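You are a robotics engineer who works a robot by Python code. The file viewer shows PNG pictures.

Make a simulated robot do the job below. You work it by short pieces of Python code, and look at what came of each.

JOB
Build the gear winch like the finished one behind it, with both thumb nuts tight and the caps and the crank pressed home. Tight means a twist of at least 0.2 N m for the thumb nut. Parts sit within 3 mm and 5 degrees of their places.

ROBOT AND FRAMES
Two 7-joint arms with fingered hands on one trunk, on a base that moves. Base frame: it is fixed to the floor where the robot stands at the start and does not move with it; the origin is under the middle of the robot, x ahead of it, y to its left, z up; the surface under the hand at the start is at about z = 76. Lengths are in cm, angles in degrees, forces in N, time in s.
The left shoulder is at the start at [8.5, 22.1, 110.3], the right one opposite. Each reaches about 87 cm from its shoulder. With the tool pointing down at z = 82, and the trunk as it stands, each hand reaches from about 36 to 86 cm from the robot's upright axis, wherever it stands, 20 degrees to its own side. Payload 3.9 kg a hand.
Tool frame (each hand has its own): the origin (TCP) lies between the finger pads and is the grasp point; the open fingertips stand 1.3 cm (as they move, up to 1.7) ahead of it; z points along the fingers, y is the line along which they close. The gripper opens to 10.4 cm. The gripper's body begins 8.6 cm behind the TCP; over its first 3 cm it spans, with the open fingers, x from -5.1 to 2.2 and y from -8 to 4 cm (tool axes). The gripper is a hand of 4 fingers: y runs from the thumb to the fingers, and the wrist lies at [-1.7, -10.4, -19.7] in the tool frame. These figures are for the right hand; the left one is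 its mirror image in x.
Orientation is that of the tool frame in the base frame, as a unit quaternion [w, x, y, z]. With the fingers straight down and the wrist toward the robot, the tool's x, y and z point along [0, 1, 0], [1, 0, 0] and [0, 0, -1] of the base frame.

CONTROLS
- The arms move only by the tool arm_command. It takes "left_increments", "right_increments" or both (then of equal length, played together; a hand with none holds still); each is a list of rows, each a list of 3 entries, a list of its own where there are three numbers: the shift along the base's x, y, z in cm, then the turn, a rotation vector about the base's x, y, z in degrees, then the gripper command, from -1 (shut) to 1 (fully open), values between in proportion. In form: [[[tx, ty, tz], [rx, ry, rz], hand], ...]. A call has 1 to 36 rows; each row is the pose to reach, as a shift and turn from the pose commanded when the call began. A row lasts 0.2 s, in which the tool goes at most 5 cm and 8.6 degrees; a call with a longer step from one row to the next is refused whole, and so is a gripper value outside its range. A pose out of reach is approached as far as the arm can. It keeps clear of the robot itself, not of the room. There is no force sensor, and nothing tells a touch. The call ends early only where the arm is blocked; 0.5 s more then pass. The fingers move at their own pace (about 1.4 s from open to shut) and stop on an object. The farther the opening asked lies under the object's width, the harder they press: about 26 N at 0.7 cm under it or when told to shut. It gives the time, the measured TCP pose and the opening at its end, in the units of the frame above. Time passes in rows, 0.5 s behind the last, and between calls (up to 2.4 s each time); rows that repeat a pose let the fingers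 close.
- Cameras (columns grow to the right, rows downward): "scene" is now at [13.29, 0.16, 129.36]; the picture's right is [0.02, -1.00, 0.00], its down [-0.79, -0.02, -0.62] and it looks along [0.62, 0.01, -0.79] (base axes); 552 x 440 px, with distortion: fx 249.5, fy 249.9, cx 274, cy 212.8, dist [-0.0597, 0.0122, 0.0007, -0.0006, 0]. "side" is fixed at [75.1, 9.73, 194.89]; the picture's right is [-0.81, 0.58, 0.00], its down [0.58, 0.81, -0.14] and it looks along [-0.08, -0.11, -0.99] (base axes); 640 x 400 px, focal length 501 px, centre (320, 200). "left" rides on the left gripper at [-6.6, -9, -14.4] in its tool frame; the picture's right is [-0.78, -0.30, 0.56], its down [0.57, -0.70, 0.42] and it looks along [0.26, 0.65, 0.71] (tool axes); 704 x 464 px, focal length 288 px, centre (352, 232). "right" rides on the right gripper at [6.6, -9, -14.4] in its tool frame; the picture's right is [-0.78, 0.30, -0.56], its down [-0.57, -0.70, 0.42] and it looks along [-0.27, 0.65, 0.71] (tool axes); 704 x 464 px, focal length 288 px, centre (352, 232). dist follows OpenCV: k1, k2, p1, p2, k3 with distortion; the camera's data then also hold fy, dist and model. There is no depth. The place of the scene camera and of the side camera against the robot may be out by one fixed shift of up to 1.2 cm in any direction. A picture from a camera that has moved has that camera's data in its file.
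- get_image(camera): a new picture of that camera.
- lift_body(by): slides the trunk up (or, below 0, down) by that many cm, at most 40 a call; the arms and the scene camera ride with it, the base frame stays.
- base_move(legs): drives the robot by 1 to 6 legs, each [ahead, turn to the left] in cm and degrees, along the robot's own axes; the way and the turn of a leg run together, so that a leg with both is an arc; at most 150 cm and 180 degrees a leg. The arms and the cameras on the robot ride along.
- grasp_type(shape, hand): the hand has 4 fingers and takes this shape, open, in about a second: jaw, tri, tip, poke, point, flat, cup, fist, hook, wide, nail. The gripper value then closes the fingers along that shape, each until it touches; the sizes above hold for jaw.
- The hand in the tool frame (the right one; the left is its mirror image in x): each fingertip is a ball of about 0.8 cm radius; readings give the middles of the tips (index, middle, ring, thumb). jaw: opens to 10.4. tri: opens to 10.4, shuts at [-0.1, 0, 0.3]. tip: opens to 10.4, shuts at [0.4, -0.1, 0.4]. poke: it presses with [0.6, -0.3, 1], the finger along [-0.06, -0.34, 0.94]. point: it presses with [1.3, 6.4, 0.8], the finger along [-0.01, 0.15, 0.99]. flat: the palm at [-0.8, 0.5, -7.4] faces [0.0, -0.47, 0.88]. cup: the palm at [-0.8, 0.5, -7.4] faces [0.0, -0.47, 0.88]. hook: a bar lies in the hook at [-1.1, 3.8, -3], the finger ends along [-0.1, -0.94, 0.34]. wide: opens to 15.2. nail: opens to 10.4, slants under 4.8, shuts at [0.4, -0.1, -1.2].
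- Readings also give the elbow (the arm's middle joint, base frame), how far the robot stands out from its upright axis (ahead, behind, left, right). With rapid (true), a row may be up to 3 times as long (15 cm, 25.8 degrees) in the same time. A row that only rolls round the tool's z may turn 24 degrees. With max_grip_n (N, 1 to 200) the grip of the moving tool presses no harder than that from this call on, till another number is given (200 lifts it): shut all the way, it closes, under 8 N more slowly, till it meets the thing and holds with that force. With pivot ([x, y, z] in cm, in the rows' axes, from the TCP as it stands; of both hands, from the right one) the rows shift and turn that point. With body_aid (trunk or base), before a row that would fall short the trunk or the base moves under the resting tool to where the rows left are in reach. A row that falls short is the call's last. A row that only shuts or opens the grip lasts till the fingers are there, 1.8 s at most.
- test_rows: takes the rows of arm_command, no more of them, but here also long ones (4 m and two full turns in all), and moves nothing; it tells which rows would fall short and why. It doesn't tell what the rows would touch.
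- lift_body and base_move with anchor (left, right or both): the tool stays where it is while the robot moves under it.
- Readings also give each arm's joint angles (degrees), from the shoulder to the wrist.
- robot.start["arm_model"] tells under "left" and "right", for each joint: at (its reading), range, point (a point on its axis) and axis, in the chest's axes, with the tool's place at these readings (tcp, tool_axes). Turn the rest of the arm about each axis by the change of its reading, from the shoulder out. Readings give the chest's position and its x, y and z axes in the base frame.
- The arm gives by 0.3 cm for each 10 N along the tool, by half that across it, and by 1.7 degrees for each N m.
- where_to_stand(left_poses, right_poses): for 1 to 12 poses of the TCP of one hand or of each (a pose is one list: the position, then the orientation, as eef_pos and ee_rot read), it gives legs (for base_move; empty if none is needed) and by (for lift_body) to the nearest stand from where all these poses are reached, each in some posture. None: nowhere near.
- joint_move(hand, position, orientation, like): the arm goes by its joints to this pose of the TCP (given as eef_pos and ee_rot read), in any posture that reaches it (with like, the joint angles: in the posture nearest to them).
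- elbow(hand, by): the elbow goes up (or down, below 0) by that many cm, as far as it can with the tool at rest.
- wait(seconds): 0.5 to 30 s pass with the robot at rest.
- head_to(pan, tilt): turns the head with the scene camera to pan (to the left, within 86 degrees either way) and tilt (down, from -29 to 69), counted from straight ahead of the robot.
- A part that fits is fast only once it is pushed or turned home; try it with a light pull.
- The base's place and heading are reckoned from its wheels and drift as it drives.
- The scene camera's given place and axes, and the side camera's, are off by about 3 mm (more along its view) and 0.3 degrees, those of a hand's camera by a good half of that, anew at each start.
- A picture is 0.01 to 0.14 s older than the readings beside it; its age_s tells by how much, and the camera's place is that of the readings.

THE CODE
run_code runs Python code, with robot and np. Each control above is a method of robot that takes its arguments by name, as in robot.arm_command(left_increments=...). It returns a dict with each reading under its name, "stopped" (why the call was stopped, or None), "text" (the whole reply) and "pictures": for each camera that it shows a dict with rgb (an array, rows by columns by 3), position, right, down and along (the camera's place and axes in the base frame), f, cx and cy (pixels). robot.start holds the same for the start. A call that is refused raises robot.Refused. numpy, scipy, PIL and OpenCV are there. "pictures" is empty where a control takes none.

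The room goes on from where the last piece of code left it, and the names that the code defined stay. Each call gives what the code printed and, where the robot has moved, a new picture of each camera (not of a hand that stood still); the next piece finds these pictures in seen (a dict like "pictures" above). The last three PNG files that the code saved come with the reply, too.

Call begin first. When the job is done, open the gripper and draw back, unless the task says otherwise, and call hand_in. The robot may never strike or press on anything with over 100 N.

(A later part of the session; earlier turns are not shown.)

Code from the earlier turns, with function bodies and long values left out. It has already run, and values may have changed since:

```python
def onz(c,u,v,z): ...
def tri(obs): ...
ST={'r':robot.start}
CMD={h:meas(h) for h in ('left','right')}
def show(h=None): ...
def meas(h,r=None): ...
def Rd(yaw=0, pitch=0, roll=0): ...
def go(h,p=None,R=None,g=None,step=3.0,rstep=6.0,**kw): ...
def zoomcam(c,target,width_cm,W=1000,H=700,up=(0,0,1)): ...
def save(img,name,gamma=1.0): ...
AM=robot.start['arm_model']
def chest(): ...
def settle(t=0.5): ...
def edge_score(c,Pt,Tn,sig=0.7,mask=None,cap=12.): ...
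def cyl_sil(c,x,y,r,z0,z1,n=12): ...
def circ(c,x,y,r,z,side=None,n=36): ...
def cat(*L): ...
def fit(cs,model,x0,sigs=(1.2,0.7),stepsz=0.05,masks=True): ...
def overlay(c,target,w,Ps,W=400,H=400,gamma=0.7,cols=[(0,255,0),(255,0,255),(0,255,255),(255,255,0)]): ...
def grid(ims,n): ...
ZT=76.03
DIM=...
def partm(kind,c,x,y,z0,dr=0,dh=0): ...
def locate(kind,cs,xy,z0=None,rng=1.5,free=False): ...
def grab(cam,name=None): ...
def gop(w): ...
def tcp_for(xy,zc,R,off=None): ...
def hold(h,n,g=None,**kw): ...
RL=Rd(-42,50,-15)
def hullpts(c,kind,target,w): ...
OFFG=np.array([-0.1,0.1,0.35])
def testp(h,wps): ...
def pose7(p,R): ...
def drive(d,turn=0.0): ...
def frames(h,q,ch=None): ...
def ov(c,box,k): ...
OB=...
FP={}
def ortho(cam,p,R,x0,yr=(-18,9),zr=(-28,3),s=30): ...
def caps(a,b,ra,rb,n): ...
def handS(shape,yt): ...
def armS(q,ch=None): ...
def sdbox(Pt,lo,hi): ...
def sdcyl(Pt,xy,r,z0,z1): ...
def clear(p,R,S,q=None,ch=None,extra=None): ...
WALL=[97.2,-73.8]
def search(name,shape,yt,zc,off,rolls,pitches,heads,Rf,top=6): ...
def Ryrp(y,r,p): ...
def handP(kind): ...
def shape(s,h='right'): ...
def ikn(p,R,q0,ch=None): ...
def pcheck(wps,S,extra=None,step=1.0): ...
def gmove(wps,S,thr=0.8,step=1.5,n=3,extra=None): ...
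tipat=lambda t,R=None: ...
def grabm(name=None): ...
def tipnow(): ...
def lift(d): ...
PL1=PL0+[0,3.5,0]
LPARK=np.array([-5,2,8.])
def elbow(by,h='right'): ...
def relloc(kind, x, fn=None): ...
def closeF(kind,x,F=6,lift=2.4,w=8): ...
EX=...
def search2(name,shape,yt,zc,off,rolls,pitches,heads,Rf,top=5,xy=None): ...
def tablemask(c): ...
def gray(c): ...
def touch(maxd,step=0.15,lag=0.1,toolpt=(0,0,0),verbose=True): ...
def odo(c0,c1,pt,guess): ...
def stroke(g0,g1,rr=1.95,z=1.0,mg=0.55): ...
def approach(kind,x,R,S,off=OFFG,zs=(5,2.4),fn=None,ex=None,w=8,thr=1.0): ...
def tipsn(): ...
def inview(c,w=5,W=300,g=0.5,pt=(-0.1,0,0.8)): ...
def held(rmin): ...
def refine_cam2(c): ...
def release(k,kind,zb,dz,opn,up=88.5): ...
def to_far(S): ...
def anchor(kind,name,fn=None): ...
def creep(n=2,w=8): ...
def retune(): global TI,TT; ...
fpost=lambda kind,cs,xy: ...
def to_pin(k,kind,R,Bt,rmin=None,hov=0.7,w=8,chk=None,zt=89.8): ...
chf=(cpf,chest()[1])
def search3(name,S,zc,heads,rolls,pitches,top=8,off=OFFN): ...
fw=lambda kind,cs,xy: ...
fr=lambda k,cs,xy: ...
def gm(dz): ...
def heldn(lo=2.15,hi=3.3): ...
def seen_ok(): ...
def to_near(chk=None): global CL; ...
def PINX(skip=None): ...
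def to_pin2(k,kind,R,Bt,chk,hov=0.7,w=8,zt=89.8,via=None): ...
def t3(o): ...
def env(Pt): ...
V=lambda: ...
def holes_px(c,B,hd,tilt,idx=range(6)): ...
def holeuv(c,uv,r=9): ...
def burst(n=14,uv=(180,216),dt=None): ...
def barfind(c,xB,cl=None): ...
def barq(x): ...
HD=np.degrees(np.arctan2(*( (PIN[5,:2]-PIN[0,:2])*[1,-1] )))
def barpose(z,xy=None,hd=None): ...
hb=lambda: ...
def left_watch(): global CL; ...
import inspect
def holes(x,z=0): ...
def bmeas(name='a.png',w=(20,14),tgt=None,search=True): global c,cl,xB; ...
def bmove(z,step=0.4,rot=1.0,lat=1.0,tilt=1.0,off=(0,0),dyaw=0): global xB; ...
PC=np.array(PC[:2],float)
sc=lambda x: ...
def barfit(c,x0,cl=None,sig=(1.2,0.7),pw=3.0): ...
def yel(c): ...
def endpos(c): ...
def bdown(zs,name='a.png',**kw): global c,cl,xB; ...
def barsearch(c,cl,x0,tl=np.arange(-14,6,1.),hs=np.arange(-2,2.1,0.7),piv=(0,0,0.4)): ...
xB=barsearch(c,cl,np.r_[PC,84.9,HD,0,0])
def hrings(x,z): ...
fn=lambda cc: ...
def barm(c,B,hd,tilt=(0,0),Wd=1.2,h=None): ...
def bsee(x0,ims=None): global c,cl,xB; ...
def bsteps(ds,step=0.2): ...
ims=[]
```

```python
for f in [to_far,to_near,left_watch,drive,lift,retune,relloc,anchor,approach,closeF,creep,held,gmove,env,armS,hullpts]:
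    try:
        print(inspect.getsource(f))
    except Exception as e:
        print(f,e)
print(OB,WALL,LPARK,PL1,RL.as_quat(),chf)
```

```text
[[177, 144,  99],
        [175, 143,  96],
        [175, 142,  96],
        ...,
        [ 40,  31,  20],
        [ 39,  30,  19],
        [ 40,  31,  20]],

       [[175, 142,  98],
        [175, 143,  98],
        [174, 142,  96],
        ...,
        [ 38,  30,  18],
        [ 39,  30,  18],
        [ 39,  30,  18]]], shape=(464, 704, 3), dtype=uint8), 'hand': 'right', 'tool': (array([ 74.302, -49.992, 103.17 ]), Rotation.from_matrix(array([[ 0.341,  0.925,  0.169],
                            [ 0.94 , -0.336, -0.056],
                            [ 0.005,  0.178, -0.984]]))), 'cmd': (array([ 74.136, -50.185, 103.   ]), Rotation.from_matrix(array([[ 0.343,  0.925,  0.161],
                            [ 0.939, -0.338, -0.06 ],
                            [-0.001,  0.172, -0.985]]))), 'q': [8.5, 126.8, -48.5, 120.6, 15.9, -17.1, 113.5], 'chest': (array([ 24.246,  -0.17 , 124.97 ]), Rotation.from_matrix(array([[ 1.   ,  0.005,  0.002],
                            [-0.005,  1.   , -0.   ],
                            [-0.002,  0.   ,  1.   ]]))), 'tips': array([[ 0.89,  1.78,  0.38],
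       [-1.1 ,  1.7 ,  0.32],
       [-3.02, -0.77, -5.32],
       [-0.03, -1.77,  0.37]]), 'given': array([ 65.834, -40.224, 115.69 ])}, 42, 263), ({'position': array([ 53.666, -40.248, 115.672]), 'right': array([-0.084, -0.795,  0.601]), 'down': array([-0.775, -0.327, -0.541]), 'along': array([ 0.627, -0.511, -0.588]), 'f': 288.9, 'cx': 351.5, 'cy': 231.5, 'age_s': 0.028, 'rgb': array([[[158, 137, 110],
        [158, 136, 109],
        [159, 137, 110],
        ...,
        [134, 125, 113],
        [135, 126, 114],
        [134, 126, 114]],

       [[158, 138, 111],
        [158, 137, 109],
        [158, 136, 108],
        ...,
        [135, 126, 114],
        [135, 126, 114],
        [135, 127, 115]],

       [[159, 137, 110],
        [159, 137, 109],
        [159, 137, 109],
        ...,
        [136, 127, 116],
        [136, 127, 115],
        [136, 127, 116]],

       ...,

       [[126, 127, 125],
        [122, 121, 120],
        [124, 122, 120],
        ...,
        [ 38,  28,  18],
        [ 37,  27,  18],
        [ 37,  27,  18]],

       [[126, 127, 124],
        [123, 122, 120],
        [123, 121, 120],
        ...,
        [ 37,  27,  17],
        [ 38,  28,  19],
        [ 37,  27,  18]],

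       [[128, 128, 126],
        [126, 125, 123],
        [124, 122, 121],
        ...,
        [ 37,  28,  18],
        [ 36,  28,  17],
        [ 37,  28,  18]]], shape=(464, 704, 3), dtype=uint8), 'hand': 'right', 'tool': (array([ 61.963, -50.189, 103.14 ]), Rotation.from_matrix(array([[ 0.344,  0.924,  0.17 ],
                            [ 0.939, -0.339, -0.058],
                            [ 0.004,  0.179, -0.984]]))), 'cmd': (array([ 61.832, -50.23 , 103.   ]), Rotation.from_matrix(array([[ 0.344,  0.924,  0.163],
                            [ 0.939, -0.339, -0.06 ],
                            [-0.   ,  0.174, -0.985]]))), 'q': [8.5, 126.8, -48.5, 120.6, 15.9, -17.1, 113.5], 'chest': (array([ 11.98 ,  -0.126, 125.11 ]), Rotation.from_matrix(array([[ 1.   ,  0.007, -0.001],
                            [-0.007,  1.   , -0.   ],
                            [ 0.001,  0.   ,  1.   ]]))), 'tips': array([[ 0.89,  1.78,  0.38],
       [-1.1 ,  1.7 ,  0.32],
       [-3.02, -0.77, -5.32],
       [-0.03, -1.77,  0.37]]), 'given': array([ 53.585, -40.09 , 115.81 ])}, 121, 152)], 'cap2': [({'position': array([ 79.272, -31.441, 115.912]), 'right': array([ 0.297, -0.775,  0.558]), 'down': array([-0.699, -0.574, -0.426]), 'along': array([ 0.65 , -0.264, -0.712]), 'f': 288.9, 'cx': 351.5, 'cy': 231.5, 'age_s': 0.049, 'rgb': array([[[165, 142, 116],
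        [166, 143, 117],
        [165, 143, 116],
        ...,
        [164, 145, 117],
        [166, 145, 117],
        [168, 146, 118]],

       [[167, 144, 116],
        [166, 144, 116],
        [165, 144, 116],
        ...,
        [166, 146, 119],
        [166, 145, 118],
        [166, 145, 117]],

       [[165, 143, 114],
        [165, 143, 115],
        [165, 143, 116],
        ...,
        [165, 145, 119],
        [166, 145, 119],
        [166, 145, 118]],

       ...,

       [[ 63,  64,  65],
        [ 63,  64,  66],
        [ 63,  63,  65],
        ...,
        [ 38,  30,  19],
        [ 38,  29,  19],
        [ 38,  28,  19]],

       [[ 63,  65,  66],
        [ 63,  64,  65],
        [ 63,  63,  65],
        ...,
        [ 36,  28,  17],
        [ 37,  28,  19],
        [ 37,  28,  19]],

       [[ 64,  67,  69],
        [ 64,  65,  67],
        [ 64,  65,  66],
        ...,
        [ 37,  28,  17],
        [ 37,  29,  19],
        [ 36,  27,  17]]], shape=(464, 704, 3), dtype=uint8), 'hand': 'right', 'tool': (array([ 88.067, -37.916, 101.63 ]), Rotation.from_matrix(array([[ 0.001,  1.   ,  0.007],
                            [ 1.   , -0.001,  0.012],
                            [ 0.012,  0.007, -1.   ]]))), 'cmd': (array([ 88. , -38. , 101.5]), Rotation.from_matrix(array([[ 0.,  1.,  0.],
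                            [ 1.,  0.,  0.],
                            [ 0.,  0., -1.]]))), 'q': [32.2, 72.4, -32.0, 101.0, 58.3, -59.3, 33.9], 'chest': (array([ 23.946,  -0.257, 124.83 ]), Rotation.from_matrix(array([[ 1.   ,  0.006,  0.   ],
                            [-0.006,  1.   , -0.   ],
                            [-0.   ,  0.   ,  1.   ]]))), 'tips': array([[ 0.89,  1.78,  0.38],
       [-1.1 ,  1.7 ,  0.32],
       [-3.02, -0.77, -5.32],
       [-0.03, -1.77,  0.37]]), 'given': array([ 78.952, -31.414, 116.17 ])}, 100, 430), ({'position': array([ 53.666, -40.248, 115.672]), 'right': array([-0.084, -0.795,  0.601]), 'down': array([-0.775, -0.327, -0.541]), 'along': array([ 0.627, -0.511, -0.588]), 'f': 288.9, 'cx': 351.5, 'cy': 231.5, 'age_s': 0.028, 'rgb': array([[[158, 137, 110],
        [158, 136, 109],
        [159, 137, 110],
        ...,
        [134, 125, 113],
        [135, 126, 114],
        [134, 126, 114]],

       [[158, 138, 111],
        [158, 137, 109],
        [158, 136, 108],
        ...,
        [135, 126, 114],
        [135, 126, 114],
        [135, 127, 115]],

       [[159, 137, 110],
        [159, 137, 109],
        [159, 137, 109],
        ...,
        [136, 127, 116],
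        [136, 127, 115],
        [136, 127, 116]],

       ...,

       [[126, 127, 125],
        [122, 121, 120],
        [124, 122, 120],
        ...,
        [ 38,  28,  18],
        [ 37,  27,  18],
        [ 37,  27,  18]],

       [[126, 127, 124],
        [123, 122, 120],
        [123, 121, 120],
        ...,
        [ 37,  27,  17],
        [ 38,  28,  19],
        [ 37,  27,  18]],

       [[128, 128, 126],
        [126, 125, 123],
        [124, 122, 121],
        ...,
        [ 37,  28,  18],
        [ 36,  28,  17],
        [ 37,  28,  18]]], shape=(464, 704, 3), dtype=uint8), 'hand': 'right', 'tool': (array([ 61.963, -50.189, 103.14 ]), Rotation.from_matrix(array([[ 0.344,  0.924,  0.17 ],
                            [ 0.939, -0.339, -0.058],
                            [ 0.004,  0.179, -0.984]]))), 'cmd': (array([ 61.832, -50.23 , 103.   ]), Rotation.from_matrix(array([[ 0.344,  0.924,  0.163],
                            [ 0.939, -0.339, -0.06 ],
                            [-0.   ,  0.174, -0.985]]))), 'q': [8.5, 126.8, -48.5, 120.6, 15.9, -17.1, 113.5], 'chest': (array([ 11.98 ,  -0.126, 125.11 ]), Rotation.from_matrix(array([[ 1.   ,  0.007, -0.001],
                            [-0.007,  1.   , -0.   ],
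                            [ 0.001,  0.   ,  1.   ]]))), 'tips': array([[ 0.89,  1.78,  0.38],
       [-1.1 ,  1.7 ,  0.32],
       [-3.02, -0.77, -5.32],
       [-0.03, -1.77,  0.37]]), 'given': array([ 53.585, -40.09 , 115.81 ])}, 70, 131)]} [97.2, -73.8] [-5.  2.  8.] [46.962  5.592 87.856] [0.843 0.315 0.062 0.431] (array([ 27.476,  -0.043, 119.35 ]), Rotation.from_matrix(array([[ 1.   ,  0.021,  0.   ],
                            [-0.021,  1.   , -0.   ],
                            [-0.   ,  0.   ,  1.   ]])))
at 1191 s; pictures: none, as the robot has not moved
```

```python
go('right',[50,-35,96],Rd(10,0),step=2.5);shape('tri');hold('right',1,gop(5.0),max_grip_n=200);hold('right',2)
S=handS('tri',3.3)
pcheck([([55,-53,96],Rd(-10,0))],S);gmove([([55,-53,96],Rd(-10,0))],S,step=2.5);retune();show('right')
ex={k:v for k,v in EX.items() if k!='nut1'}
for yaw in(-40,-30,-20,-10,0,10):
    R=Rd(yaw,0);p=tcp_for(FP['nut1'],ZT+0.85,R,OFFG);q,e=ikn(p,R,ST['r']['right_joint angles'],chf);print(yaw,clear(p,R,S,q,chf,extra=ex),round(e,2),q.round())
print(np.array(AM['right']['range']))
```

```text
pcheck (11.78, 'mycrank', 32, 71, array([ 55., -53.,  96.])) ikerr 0.00 [ 11.  95. -35. 102.  66. -33.  40.]
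min clear 11.78 now (np.float64(11.645960733021466), 'mycrank', np.int64(32))
loc skipped 0
right pos [ 55.235 -53.421  96.09 ] dev [ 0.235 -0.421  0.09 ] drot [ 0.155 -0.048  0.331] open 5.02 elbow [32.03, -42.03, 127.23] j [12.9, 95.6, -36.1, 101.7, 67.2, -32.9, 38.0]
-40 (np.float64(2.2676142875676333), 'rwall', np.int64(40)) 0.0 [ 12.  75. -39.  74.  44. -35.  61.]
-30 (np.float64(2.2689325182904354), 'rwall', np.int64(40)) 0.0 [ 13.  76. -41.  73.  55. -28.  46.]
-20 (np.float64(2.4071114427382496), 'rwall', np.int64(40)) 0.0 [ 15.  78. -43.  71.  71. -25.  24.]
-10 (np.float64(2.6779525642136774), 'rwall', np.int64(40)) 0.01 [ 14.  74. -34.  67.  87. -30.  -5.]
0 (np.float64(1.5051317901063728), 'rwall', np.int64(90)) 0.01 [ 15.  69. -24.  59.  94. -39. -29.]
10 (np.float64(-0.06337609089232199), 'rwall', np.int64(90)) 0.01 [ 19.  64. -17.  50.  98. -49. -48.]
[[ -66.  170.]
 [ -23.  147.]
 [-147.  147.]
 [   2.  144.]
 [-164.  164.]
 [-115.  115.]
 [-172.  172.]]
at 1198 s; pictures: scene, right, side
```

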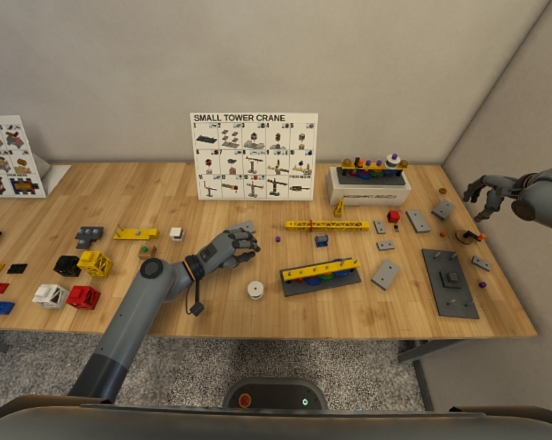

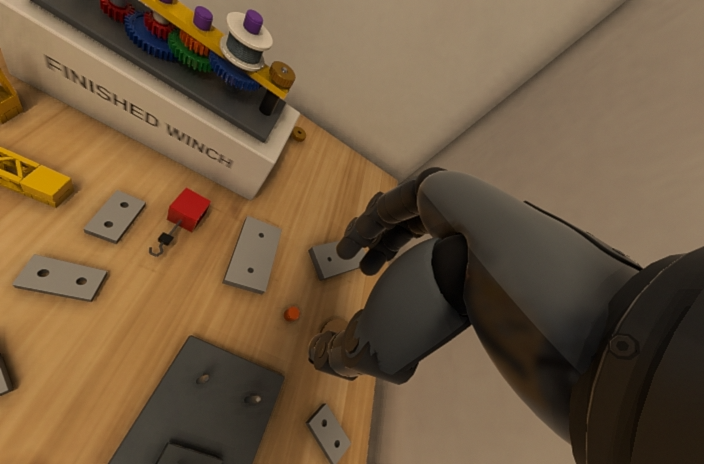

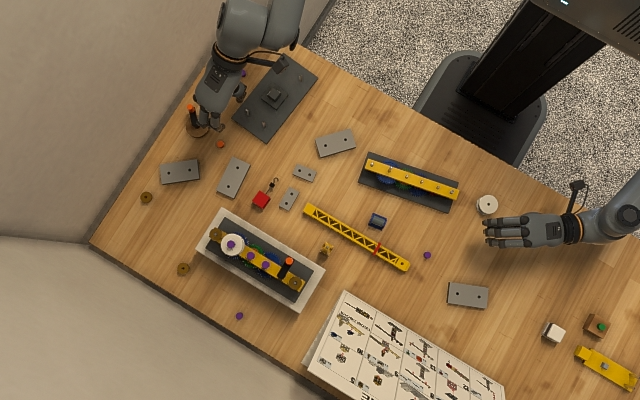

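```python
R=Rd(-20,0);go('right',[54,-55,96.5],R,step=2);to_far(S);print(chest()[0])
p=tcp_for(FP['nut1'],ZT+7,R,OFFG);pcheck([(p+[0,3,3],R),(p,R),(p-[0,0,6.1],R)],S,ex)
```

```text
drive clear (np.float64(5.870019391557292), 'mycrank', np.int64(32))
lift None [  0.889  -0.364 119.62 ]
drive None [25.63, 11.21, 24.1] [ 27.891  -0.661 119.8  ] []
left pos [69.148  6.864 90.02 ] dev [ 0.259 -0.614  0.164] drot [ 0.156 -0.853 -0.815] open 0.56 elbow [7.19, 41.25, 95.97] j [-27.1, 27.9, -8.1, 134.2, 96.0, -38.0, -61.1]
right pos [ 81.68  -55.388  90.47 ] dev [ 0.484 -0.327 -0.03 ] drot [-0.075 -0.228  0.075] open 5.02 elbow [56.47, -31.06, 122.73] j [10.9, 97.9, -36.4, 102.7, 59.6, -34.8, 53.6]
[ 27.891  -0.661 119.8  ]
pcheck (2.41, 'rwall', 40, 71, array([ 79.4, -65.5,  77.3])) ikerr 0.00 [ 14.  79. -44.  73.  69. -23.  28.]
at 1204 s; pictures: scene, right, left, side
```

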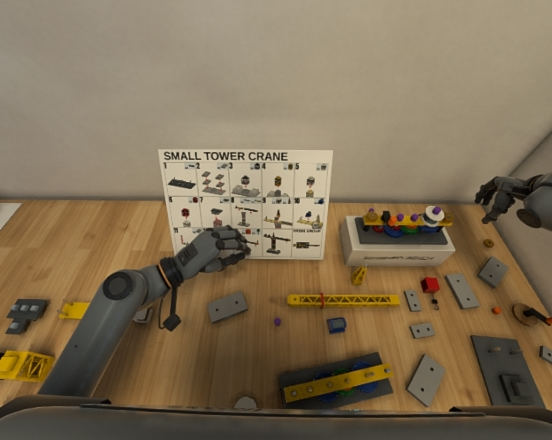

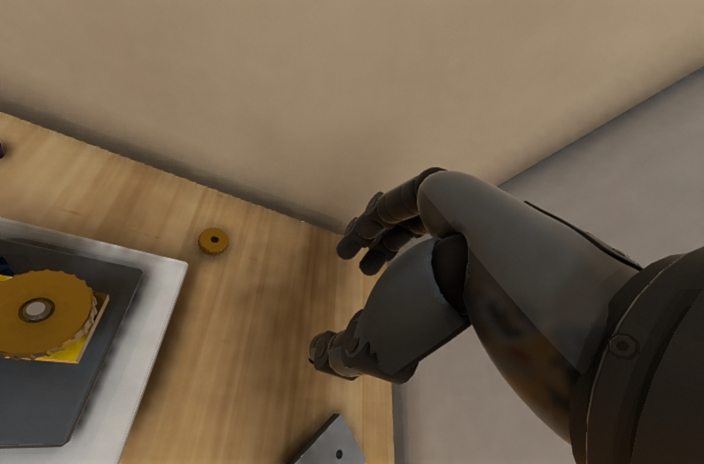

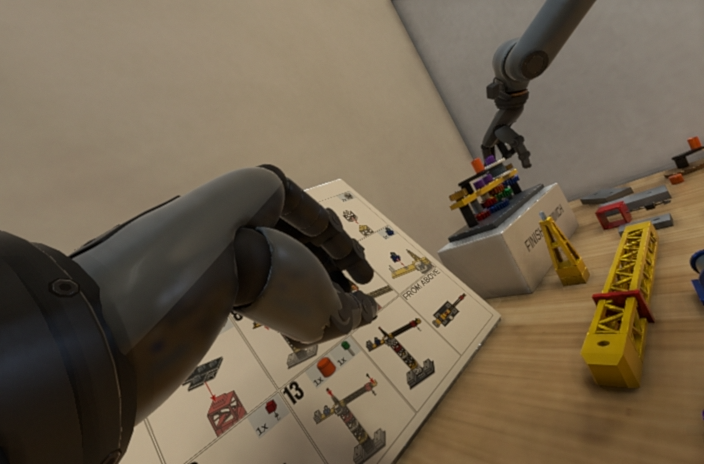

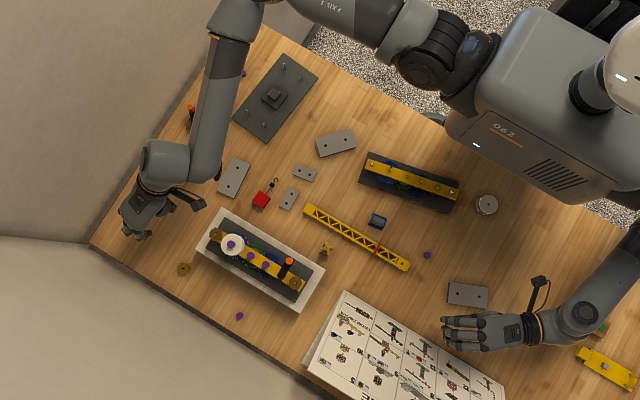

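```python
c=grabm('modelnut');im0=overlay(c,FP['rnut'],6,[],500,500,0.6)
anchor('nut','nut2',fn=lambda k,cs,x:locate(k,cs,x,rng=1.2));c=grab('right')
im1=overlay(c,FP['nut2']+[0,0,1],8,[partm('nut',c,*FP['nut2'][:2],ZT)[0]],500,500,0.6)
p=tcp_for(FP['nut1'],ZT+7,R,OFFG);gmove([(p+[0,3,4],R),(p,R)],S,thr=1.5,extra=ex)
c,x,dz=relloc('nut',FP['nut1'],lambda k,cs,x:locate(k,cs,x,rng=1.2));print(x,dz)
save(grid([im0,im1,overlay(c,np.r_[x,ZT+1],8,[partm('nut',c,*x,ZT)[0]],500,500,0.6)],3),'a.png')
```

```text
frame shift [-0.006  0.393]
min clear 2.41 now (np.float64(2.4127344992745434), 'rwall', np.int64(40))
[ 79.391 -65.07 ] 0.040000000000020464
at 1207 s; pictures: scene, right, side, a.png
```

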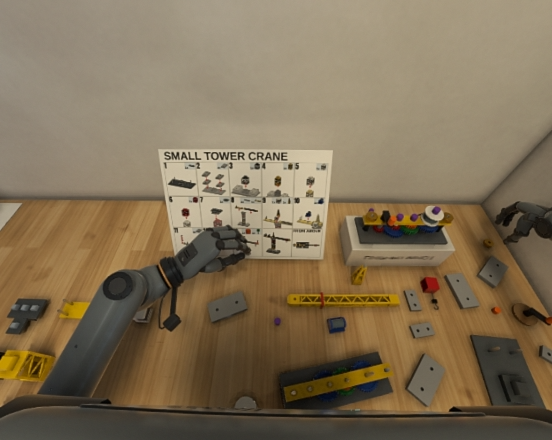

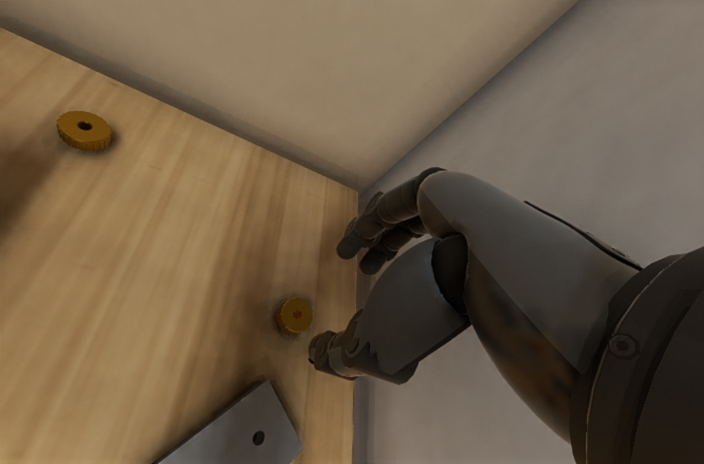

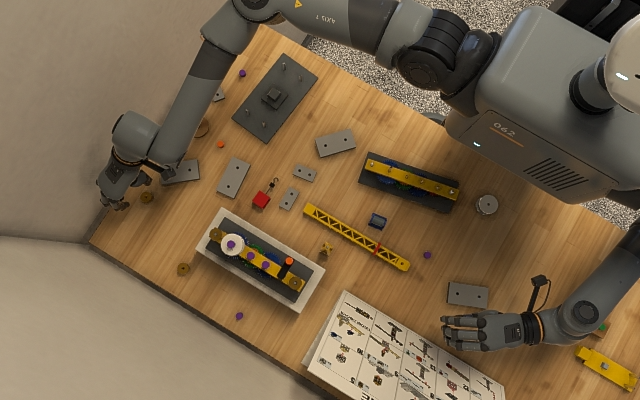

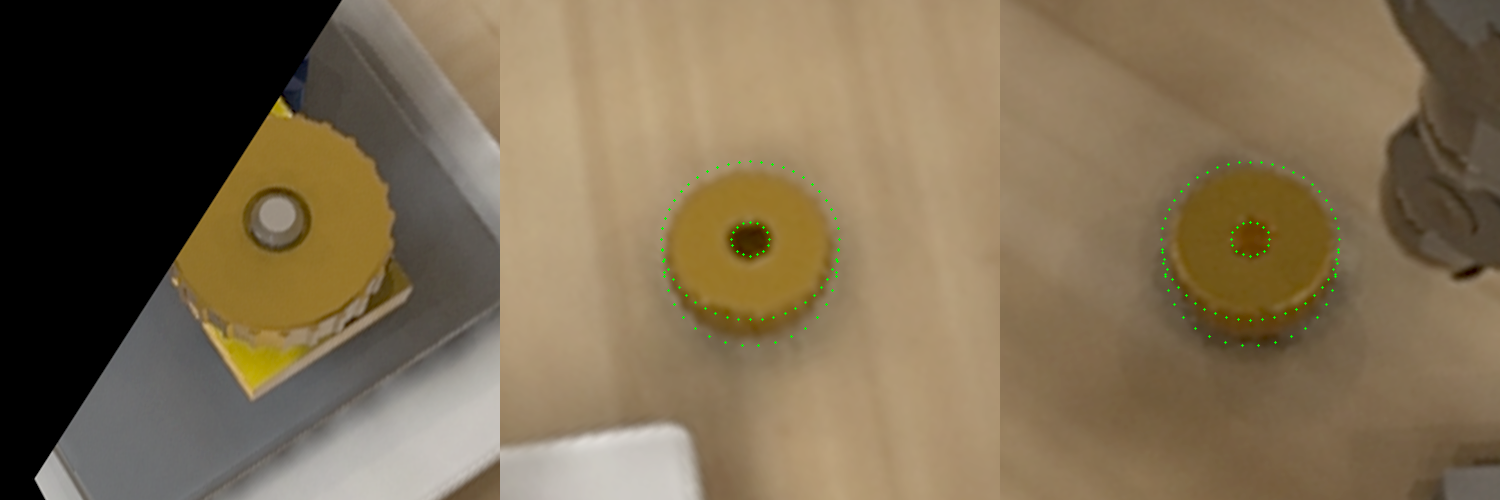

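```python
DIM['nut']=(1.3,1.4,0.33)
fnut=lambda k,cs,x:locate(k,cs,x,rng=0.6)
hold('right',1,gop(4.4));hold('right',2);S=handS('tri',3.0)
x,dz,ims=approach('nut',x,R,S,OFFG,zs=(5,2.6),fn=fnut,ex=ex)
c=grabm();ims.append(overlay(c,FP['nut2']+[0,0,1],6,[],450,450,0.55))
save(grid(ims,3),'a.png');print(ST['r']['right_fingertips'])
```

```text
min clear 2.71 now (np.float64(3.061573968009634), 'rwall', np.int64(40))
[ 79.098 -64.693] 0.05000000000002558 [-0.062 -0.15   0.321]
min clear 3.20 now (np.float64(3.3608025426456236), 'rwall', np.int64(40))
[ 79.447 -63.976] -0.08999999999997499 [-0.062 -0.15   0.321]
[[0.92, 2.93, 0.43], [-1.06, 3.03, 0.39], [-2.97, -0.65, -5.43], [0.03, -3.1, 0.37]]
at 1210 s; pictures: scene, right, side, a.png
```

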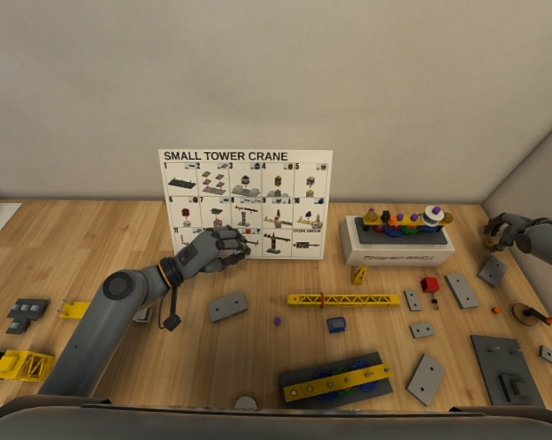

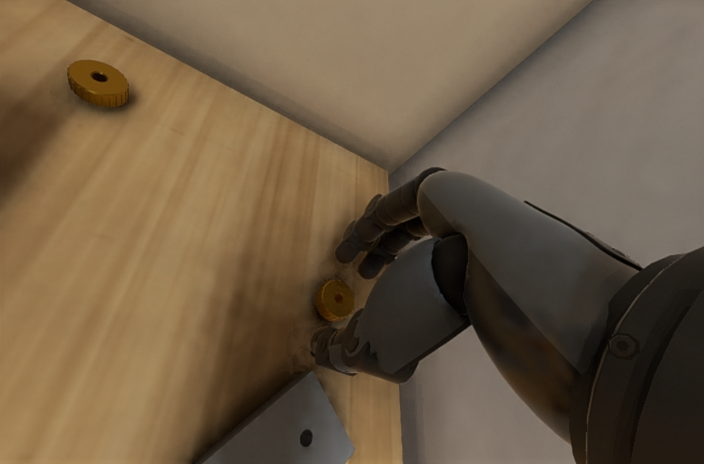

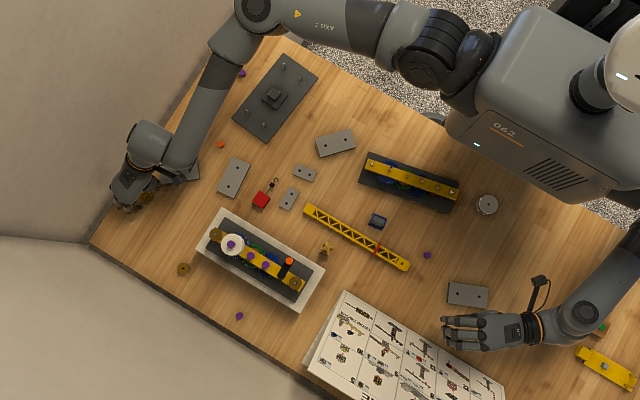

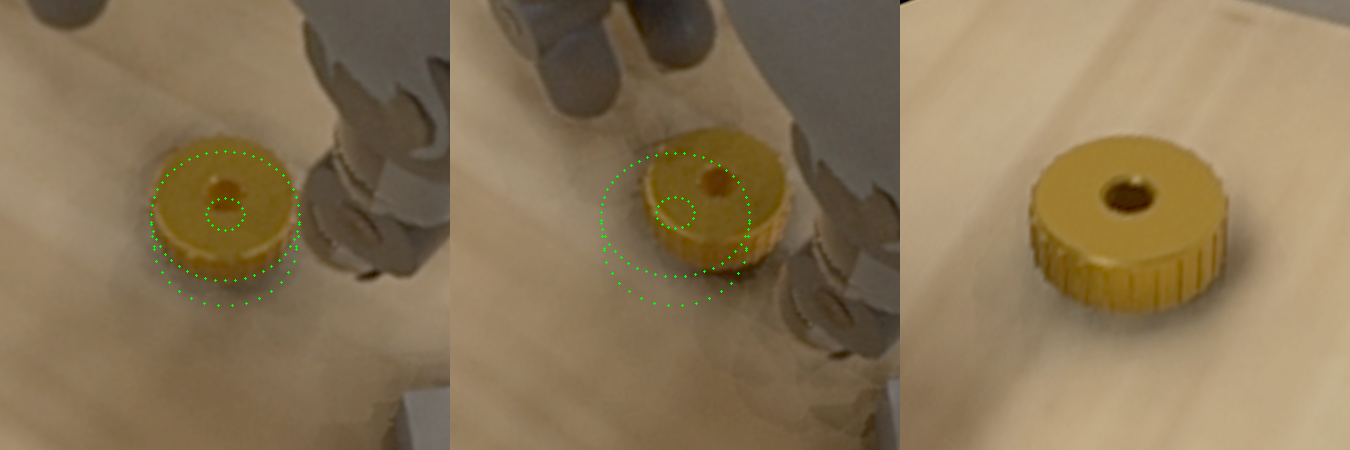

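```python
def fnut(k,cs,x,rng=1.3,z0=None):
    z0=ZT if z0 is None else z0
    b=max((sum(edge_score(c,*partm('nut',c,x[0]+dx,x[1]+dy,z0),sig=1.2) for c in cs),dx,dy) for dx in np.arange(-rng,rng+.01,0.1) for dy in np.arange(-rng,rng+.01,0.1))
    return fit(cs,lambda c,x:partm('nut',c,x[0],x[1],z0),[x[0]+b[1],x[1]+b[2]],masks=False)
c,x,dz=relloc('nut',[79.3,-64.9],fnut);print(x,dz,CMD['right'][0])
ims=[overlay(c,np.r_[x,ZT+1],6,[partm('nut',c,*x,ZT)[0]],500,500,0.55)]
def nutm2(c,x):
    r,h,hn=x[2:5];return cat(circ(c,x[0],x[1],r-0.05,ZT+h,None,48),circ(c,x[0],x[1],r,ZT+hn,'near',32),cyl_sil(c,x[0],x[1],r,ZT+hn+0.1,ZT+h-0.1,5),circ(c,x[0],x[1],0.36,ZT+h,None,16))
y=fnut('nut',[c],FP['nut2']);y=fit([c],nutm2,np.r_[y,1.3,1.4,0.4],masks=False);print(y)
ims.append(overlay(c,np.r_[y[:2],ZT+1],6,[nutm2(c,y)[0]],500,500,0.55));save(grid(ims,2),'a.png')
```

```text
[ 79.258 -64.949] -0.08999999999997499 [ 79.038 -64.565  78.98 ]
[ 88.842 -48.555   1.343   1.302   0.53 ]
at 1210 s; pictures: a.png
```

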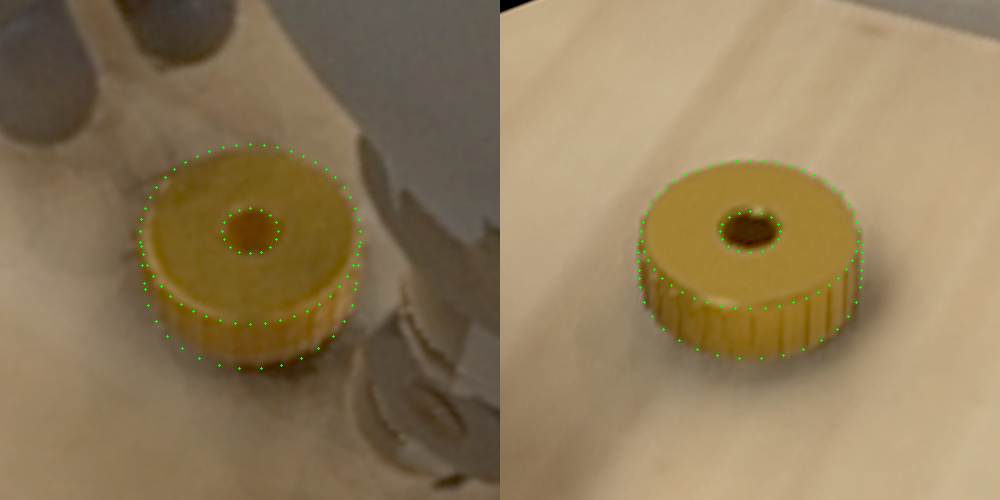

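```python
gmove([(tcp_for(x,ZT+2.6,R,OFFG),R),(tcp_for(x,ZT+1.5,R,OFFG),R)],S,thr=0.3,step=0.6,extra=ex)
c,x2,dz=relloc('nut',x,lambda k,cs,x:fnut(k,cs,x,0.5));print(x2,dz)
go('right',tcp_for(x2,ZT+1.5,R,OFFG),R)
d,lag=touch(1.1,0.15);print(d,lag,CMD['right'][0],meas('right')[0])
save(inview(grab('right'),8,500),'a.png')
```

```text
min clear 3.13 now (np.float64(3.163461231957848), 'rwall', np.int64(40))
[ 79.478 -65.093] 0.040000000000020464
cmd 0.15 lag 0.030 [-0.011 -0.012] [-0.002  0.001  0.005] 59 [0. 0. 0.]
cmd 0.30 lag 0.075 [0.004 0.095] [-0.002  0.    -0.045] 40 [0. 0. 0.]
cmd 0.45 lag 0.022 [0.054 0.035] [-0.001 -0.    -0.072] 35 [0. 0. 0.]
cmd 0.60 lag 0.036 [0.023 0.029] [-0.003  0.002 -0.004] 34 [0. 0. 0.]
cmd 0.75 lag 0.172 [-0.     0.094] [-0.004  0.002 -0.102] 37 [0. 0. 0.]
0.75 0.1716091313845144 [ 79.419 -64.965  77.13 ] [ 79.808 -64.826  77.31 ]
at 1214 s; pictures: scene, right, side, a.png
```

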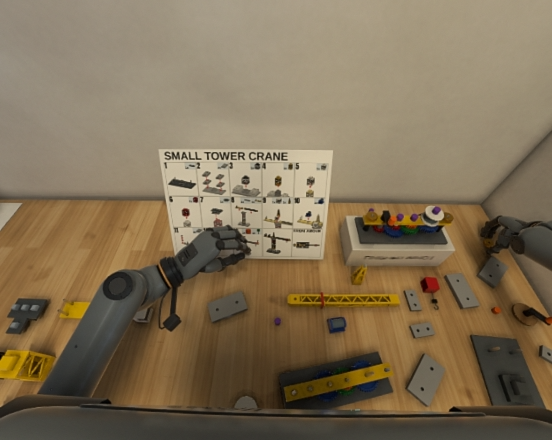

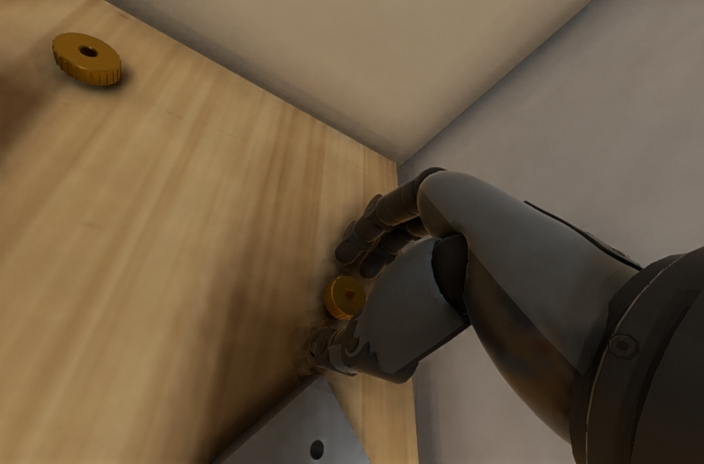

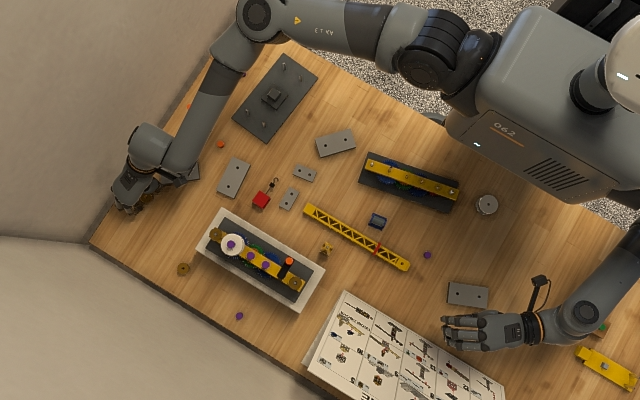

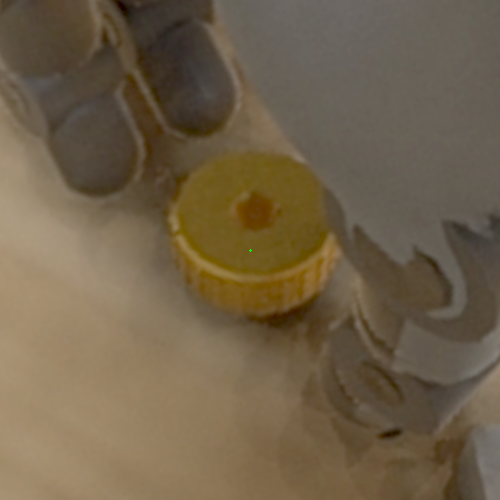

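```python
go('right',CMD['right'][0]+[0,0,0.27],R);zpick=meas('right')[0][2];print(zpick)
closeF('nut',x2,F=6,lift=1.2);creep(1)
```

```text
77.57000000000001
1.83 [[0.79, 1.45, 0.44], [-1.08, 1.54, 0.29], [-3.02, -0.63, -6.1], [-0.06, -2.02, 0.32]] (array([-0.224, -0.141]), np.float64(1.886331804659461))
1.81 [[0.79, 1.45, 0.44], [-1.08, 1.54, 0.29], [-3.02, -0.63, -6.1], [-0.06, -2.02, 0.32]] (array([-0.224, -0.141]), np.float64(1.886331804659461))
1.81 [[0.79, 1.45, 0.44], [-1.08, 1.54, 0.29], [-0.06, -2.02, 0.32]] [-0.224 -0.141] r 1.886
at 1222 s; pictures: scene, right, side, a.png, b.png
```

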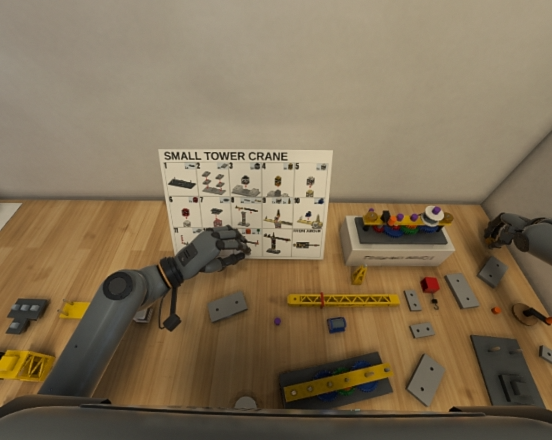

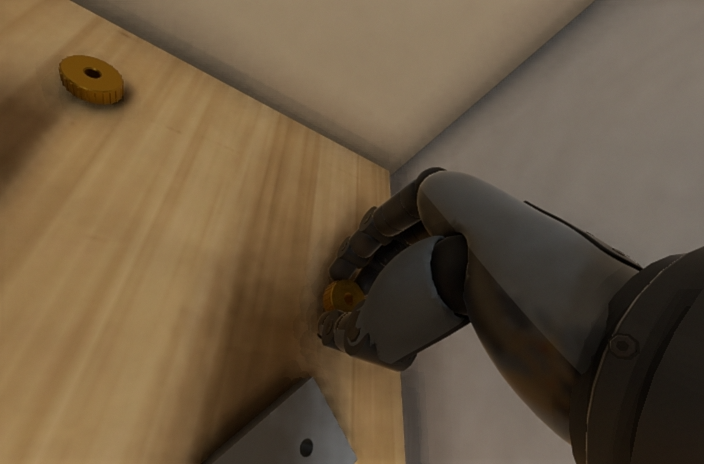

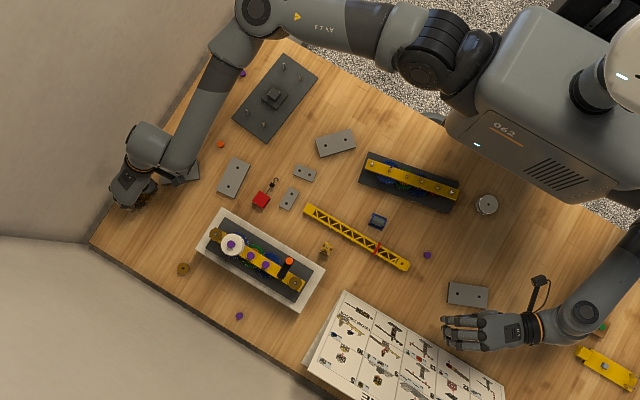

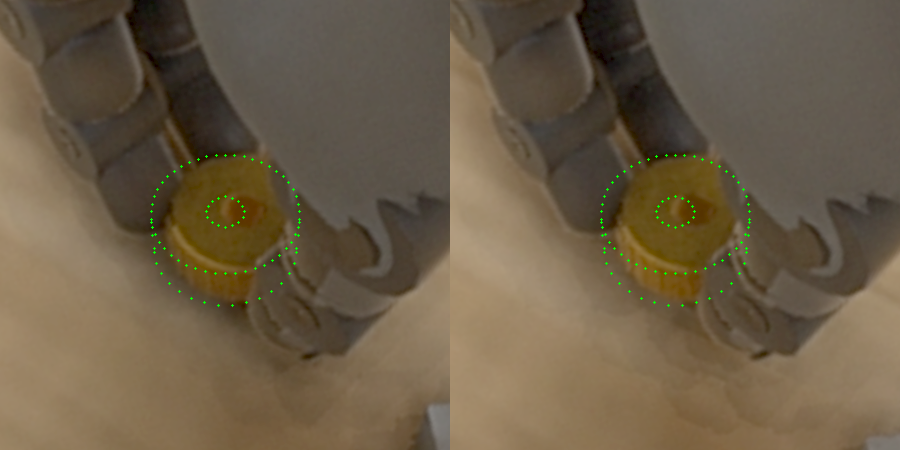

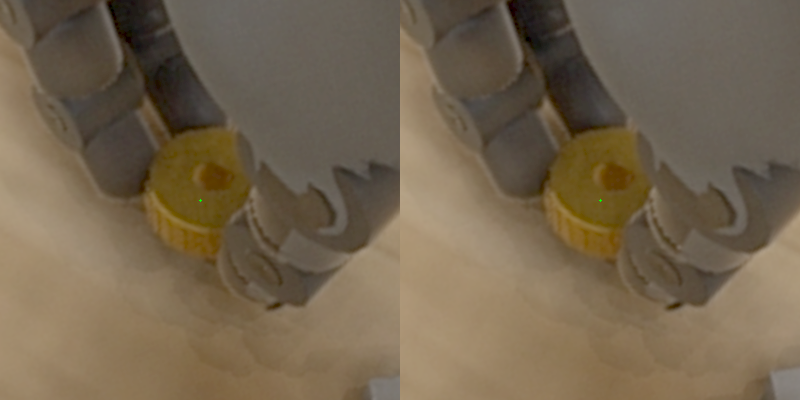

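```python
S=handS('tri',2.0);hk=lambda:held(1.75)
gmove([(CMD['right'][0]+[0,0.5,4],R),([80,-60,88],R),([81,-56,91],R)],S,thr=1.5,step=1.2);hk()
cl=to_near(hk);hk();show()
```

```text
min clear 3.12 now (np.float64(9.292488663837585), 'box', np.int64(10))
r 0.91 Traceback (most recent call last):
  File "code237", line 2, in <module>
    gmove([(CMD['right'][0]+[0,0.5,4],R),([80,-60,88],R),([81,-56,91],R)],S,thr=1.5,step=1.2);hk()
                                                                                              ~~^^
  File "code237", line 1, in <lambda>
    S=handS('tri',2.0);hk=lambda:held(1.75)
                                 ~~~~^^^^^^
  File "code158", line 3, in held
    if r<rmin: raise RuntimeError('lost')
               ^^^^^^^^^^^^^^^^^^^^^^^^^^
RuntimeError: lost
at 1227 s; pictures: scene, right, side
```

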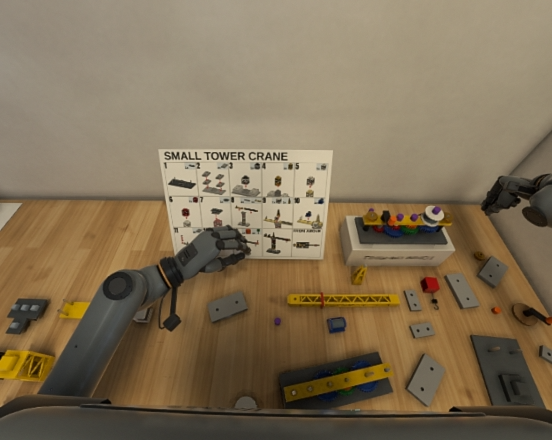

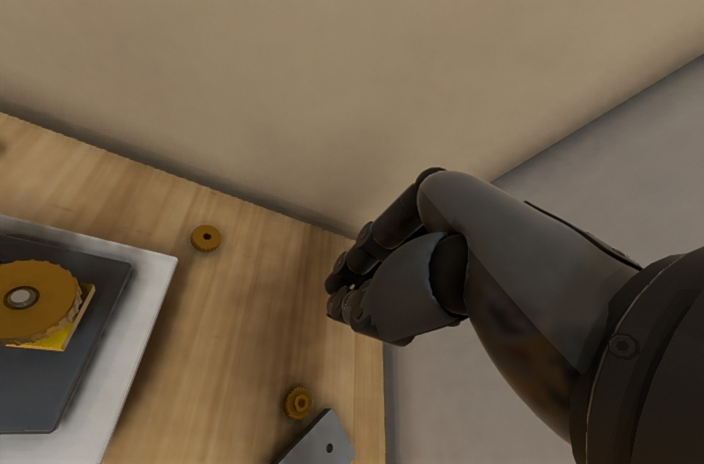

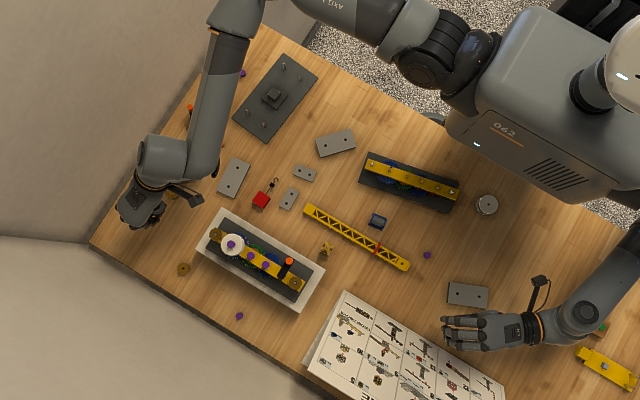

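```python
hold('right',1,gop(4.4),max_grip_n=200);hold('right',2);S=handS('tri',3.0)
c0=grabm();x=onz(c0,298,403,ZT+0.8);print(x)
cs=[]
for p,Rr in(([80,-64,86],Rd(-20,0)),([80,-66,82],Rd(-10,0))):
    gmove([(p,Rr)],S,thr=1.5,step=1.5);settle();cs.append(grabm())
save(grid([overlay(cc,x,12,[],600,600,0.55) for cc in [c0]+cs],3),'a.png')
```

```text
[ 75.754 -60.186  76.83 ]
min clear 3.96 now (np.float64(4.0270901433065465), 'rwall', np.int64(40))
min clear 2.24 now (np.float64(2.3904743833332076), 'rwall', np.int64(40))
at 1233 s; pictures: scene, right, side, a.png
```

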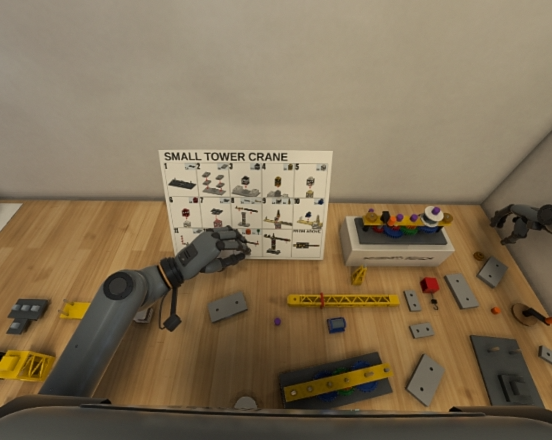

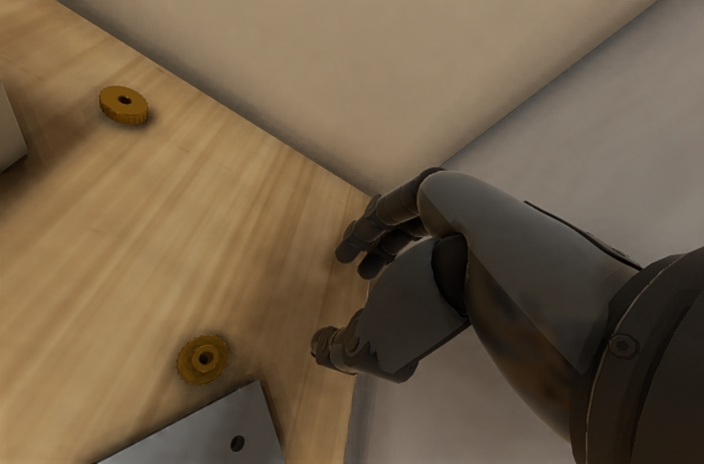

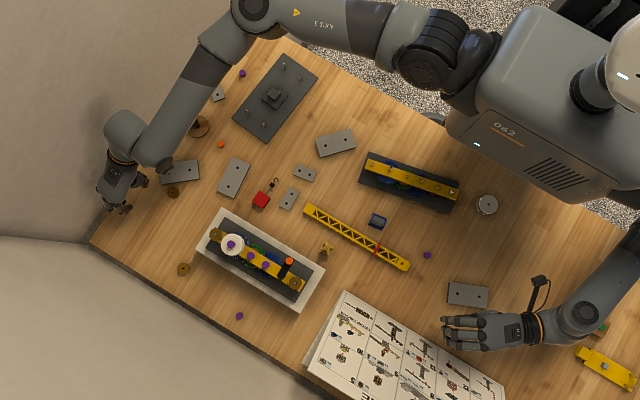

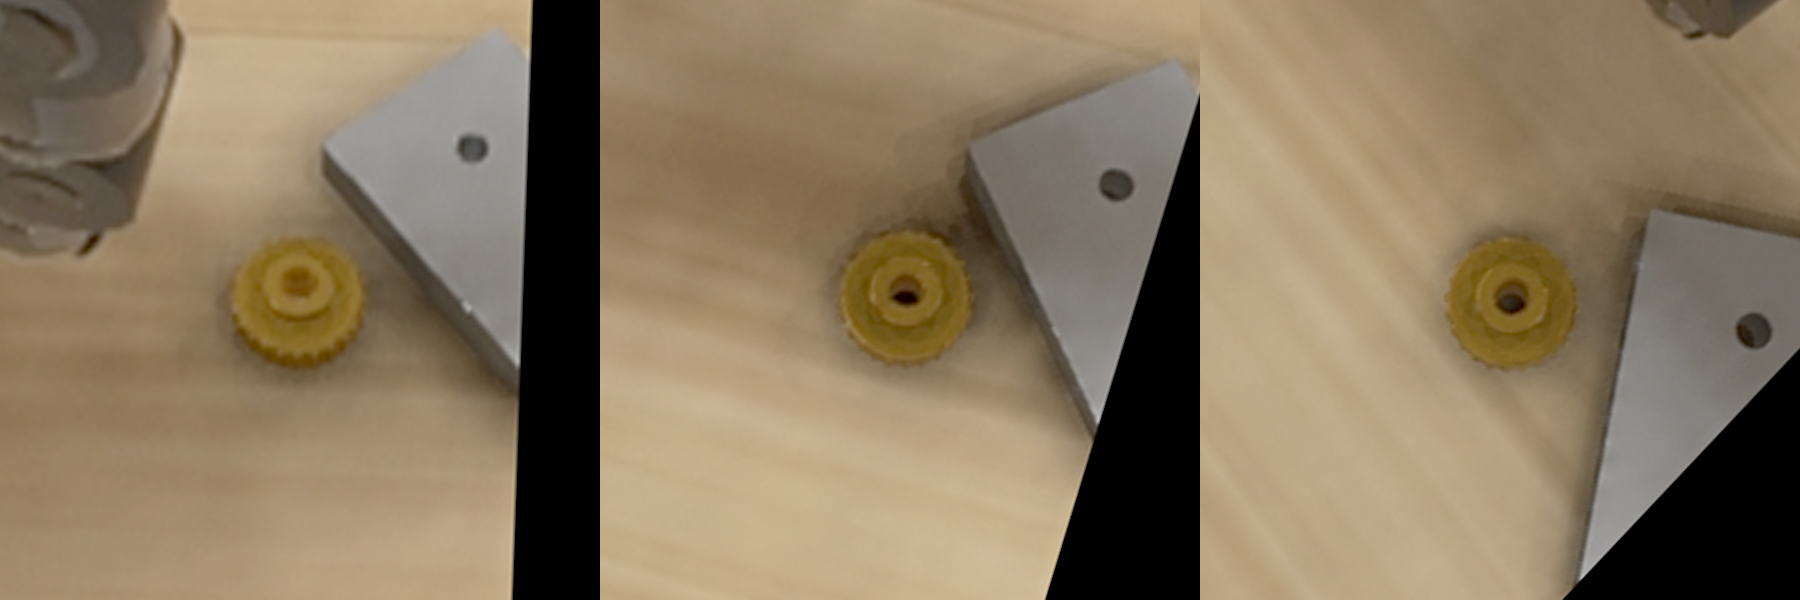

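```python
def nutu(c,x,z0=None):
    z0=ZT if z0 is None else z0
    r,t,rn,h=x[2:6]
    return cat(circ(c,x[0],x[1],r,z0+t,None,48),circ(c,x[0],x[1],r,z0+0.05,'near',32),circ(c,x[0],x[1],rn,z0+h,None,32),circ(c,x[0],x[1],rn,z0+t,'near',16),circ(c,x[0],x[1],0.36,z0+h,None,16))
CS3=[c0]+cs
ys=[]
for cc in CS3:
    y=fit([cc],lambda c,y:nutu(c,np.r_[y,1.3,0.8,0.7,1.4]),x[:2],sigs=(2,1.2,0.7),masks=False);y=fit([cc],nutu,np.r_[y,1.3,0.8,0.7,1.4],masks=False);ys.append(y);print(y)
save(grid([overlay(cc,x,5,[nutu(cc,y)[0]],600,600,0.55) for cc,y in zip(CS3,ys)],3),'a.png')
zc=[zoomcam(cc,x,12,600,600) for cc in CS3]
print(tri([(zc[0],326,147),(zc[1],970-600,147),(zc[2],1651-1200,210)]))
print(tri([(zc[0],499,29),(zc[1],1177-600,60)]))
print(onz(zc[2],1590-1200,510,ZT+1.4),onz(zc[1],1098-600,412,ZT+1.4))
```

```text
[ 75.793 -60.288   1.287   0.838   0.653   1.34 ]
[ 75.671 -60.294   1.307   0.876   0.711   1.287]
[ 75.646 -60.385   1.36    0.129   0.71    0.943]
(array([ 75.289, -63.751,  76.774]), [array([2. , 0.8]), array([-1.6, -2. ]), array([-0.6,  0.5])])
(array([ 71.659, -66.534,  77.247]), [array([2.3, 0.1]), array([-2.3, -0.7])])
[ 71.509 -58.924  77.43 ] [ 71.484 -58.96   77.43 ]
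at 1233 s; pictures: a.png
```

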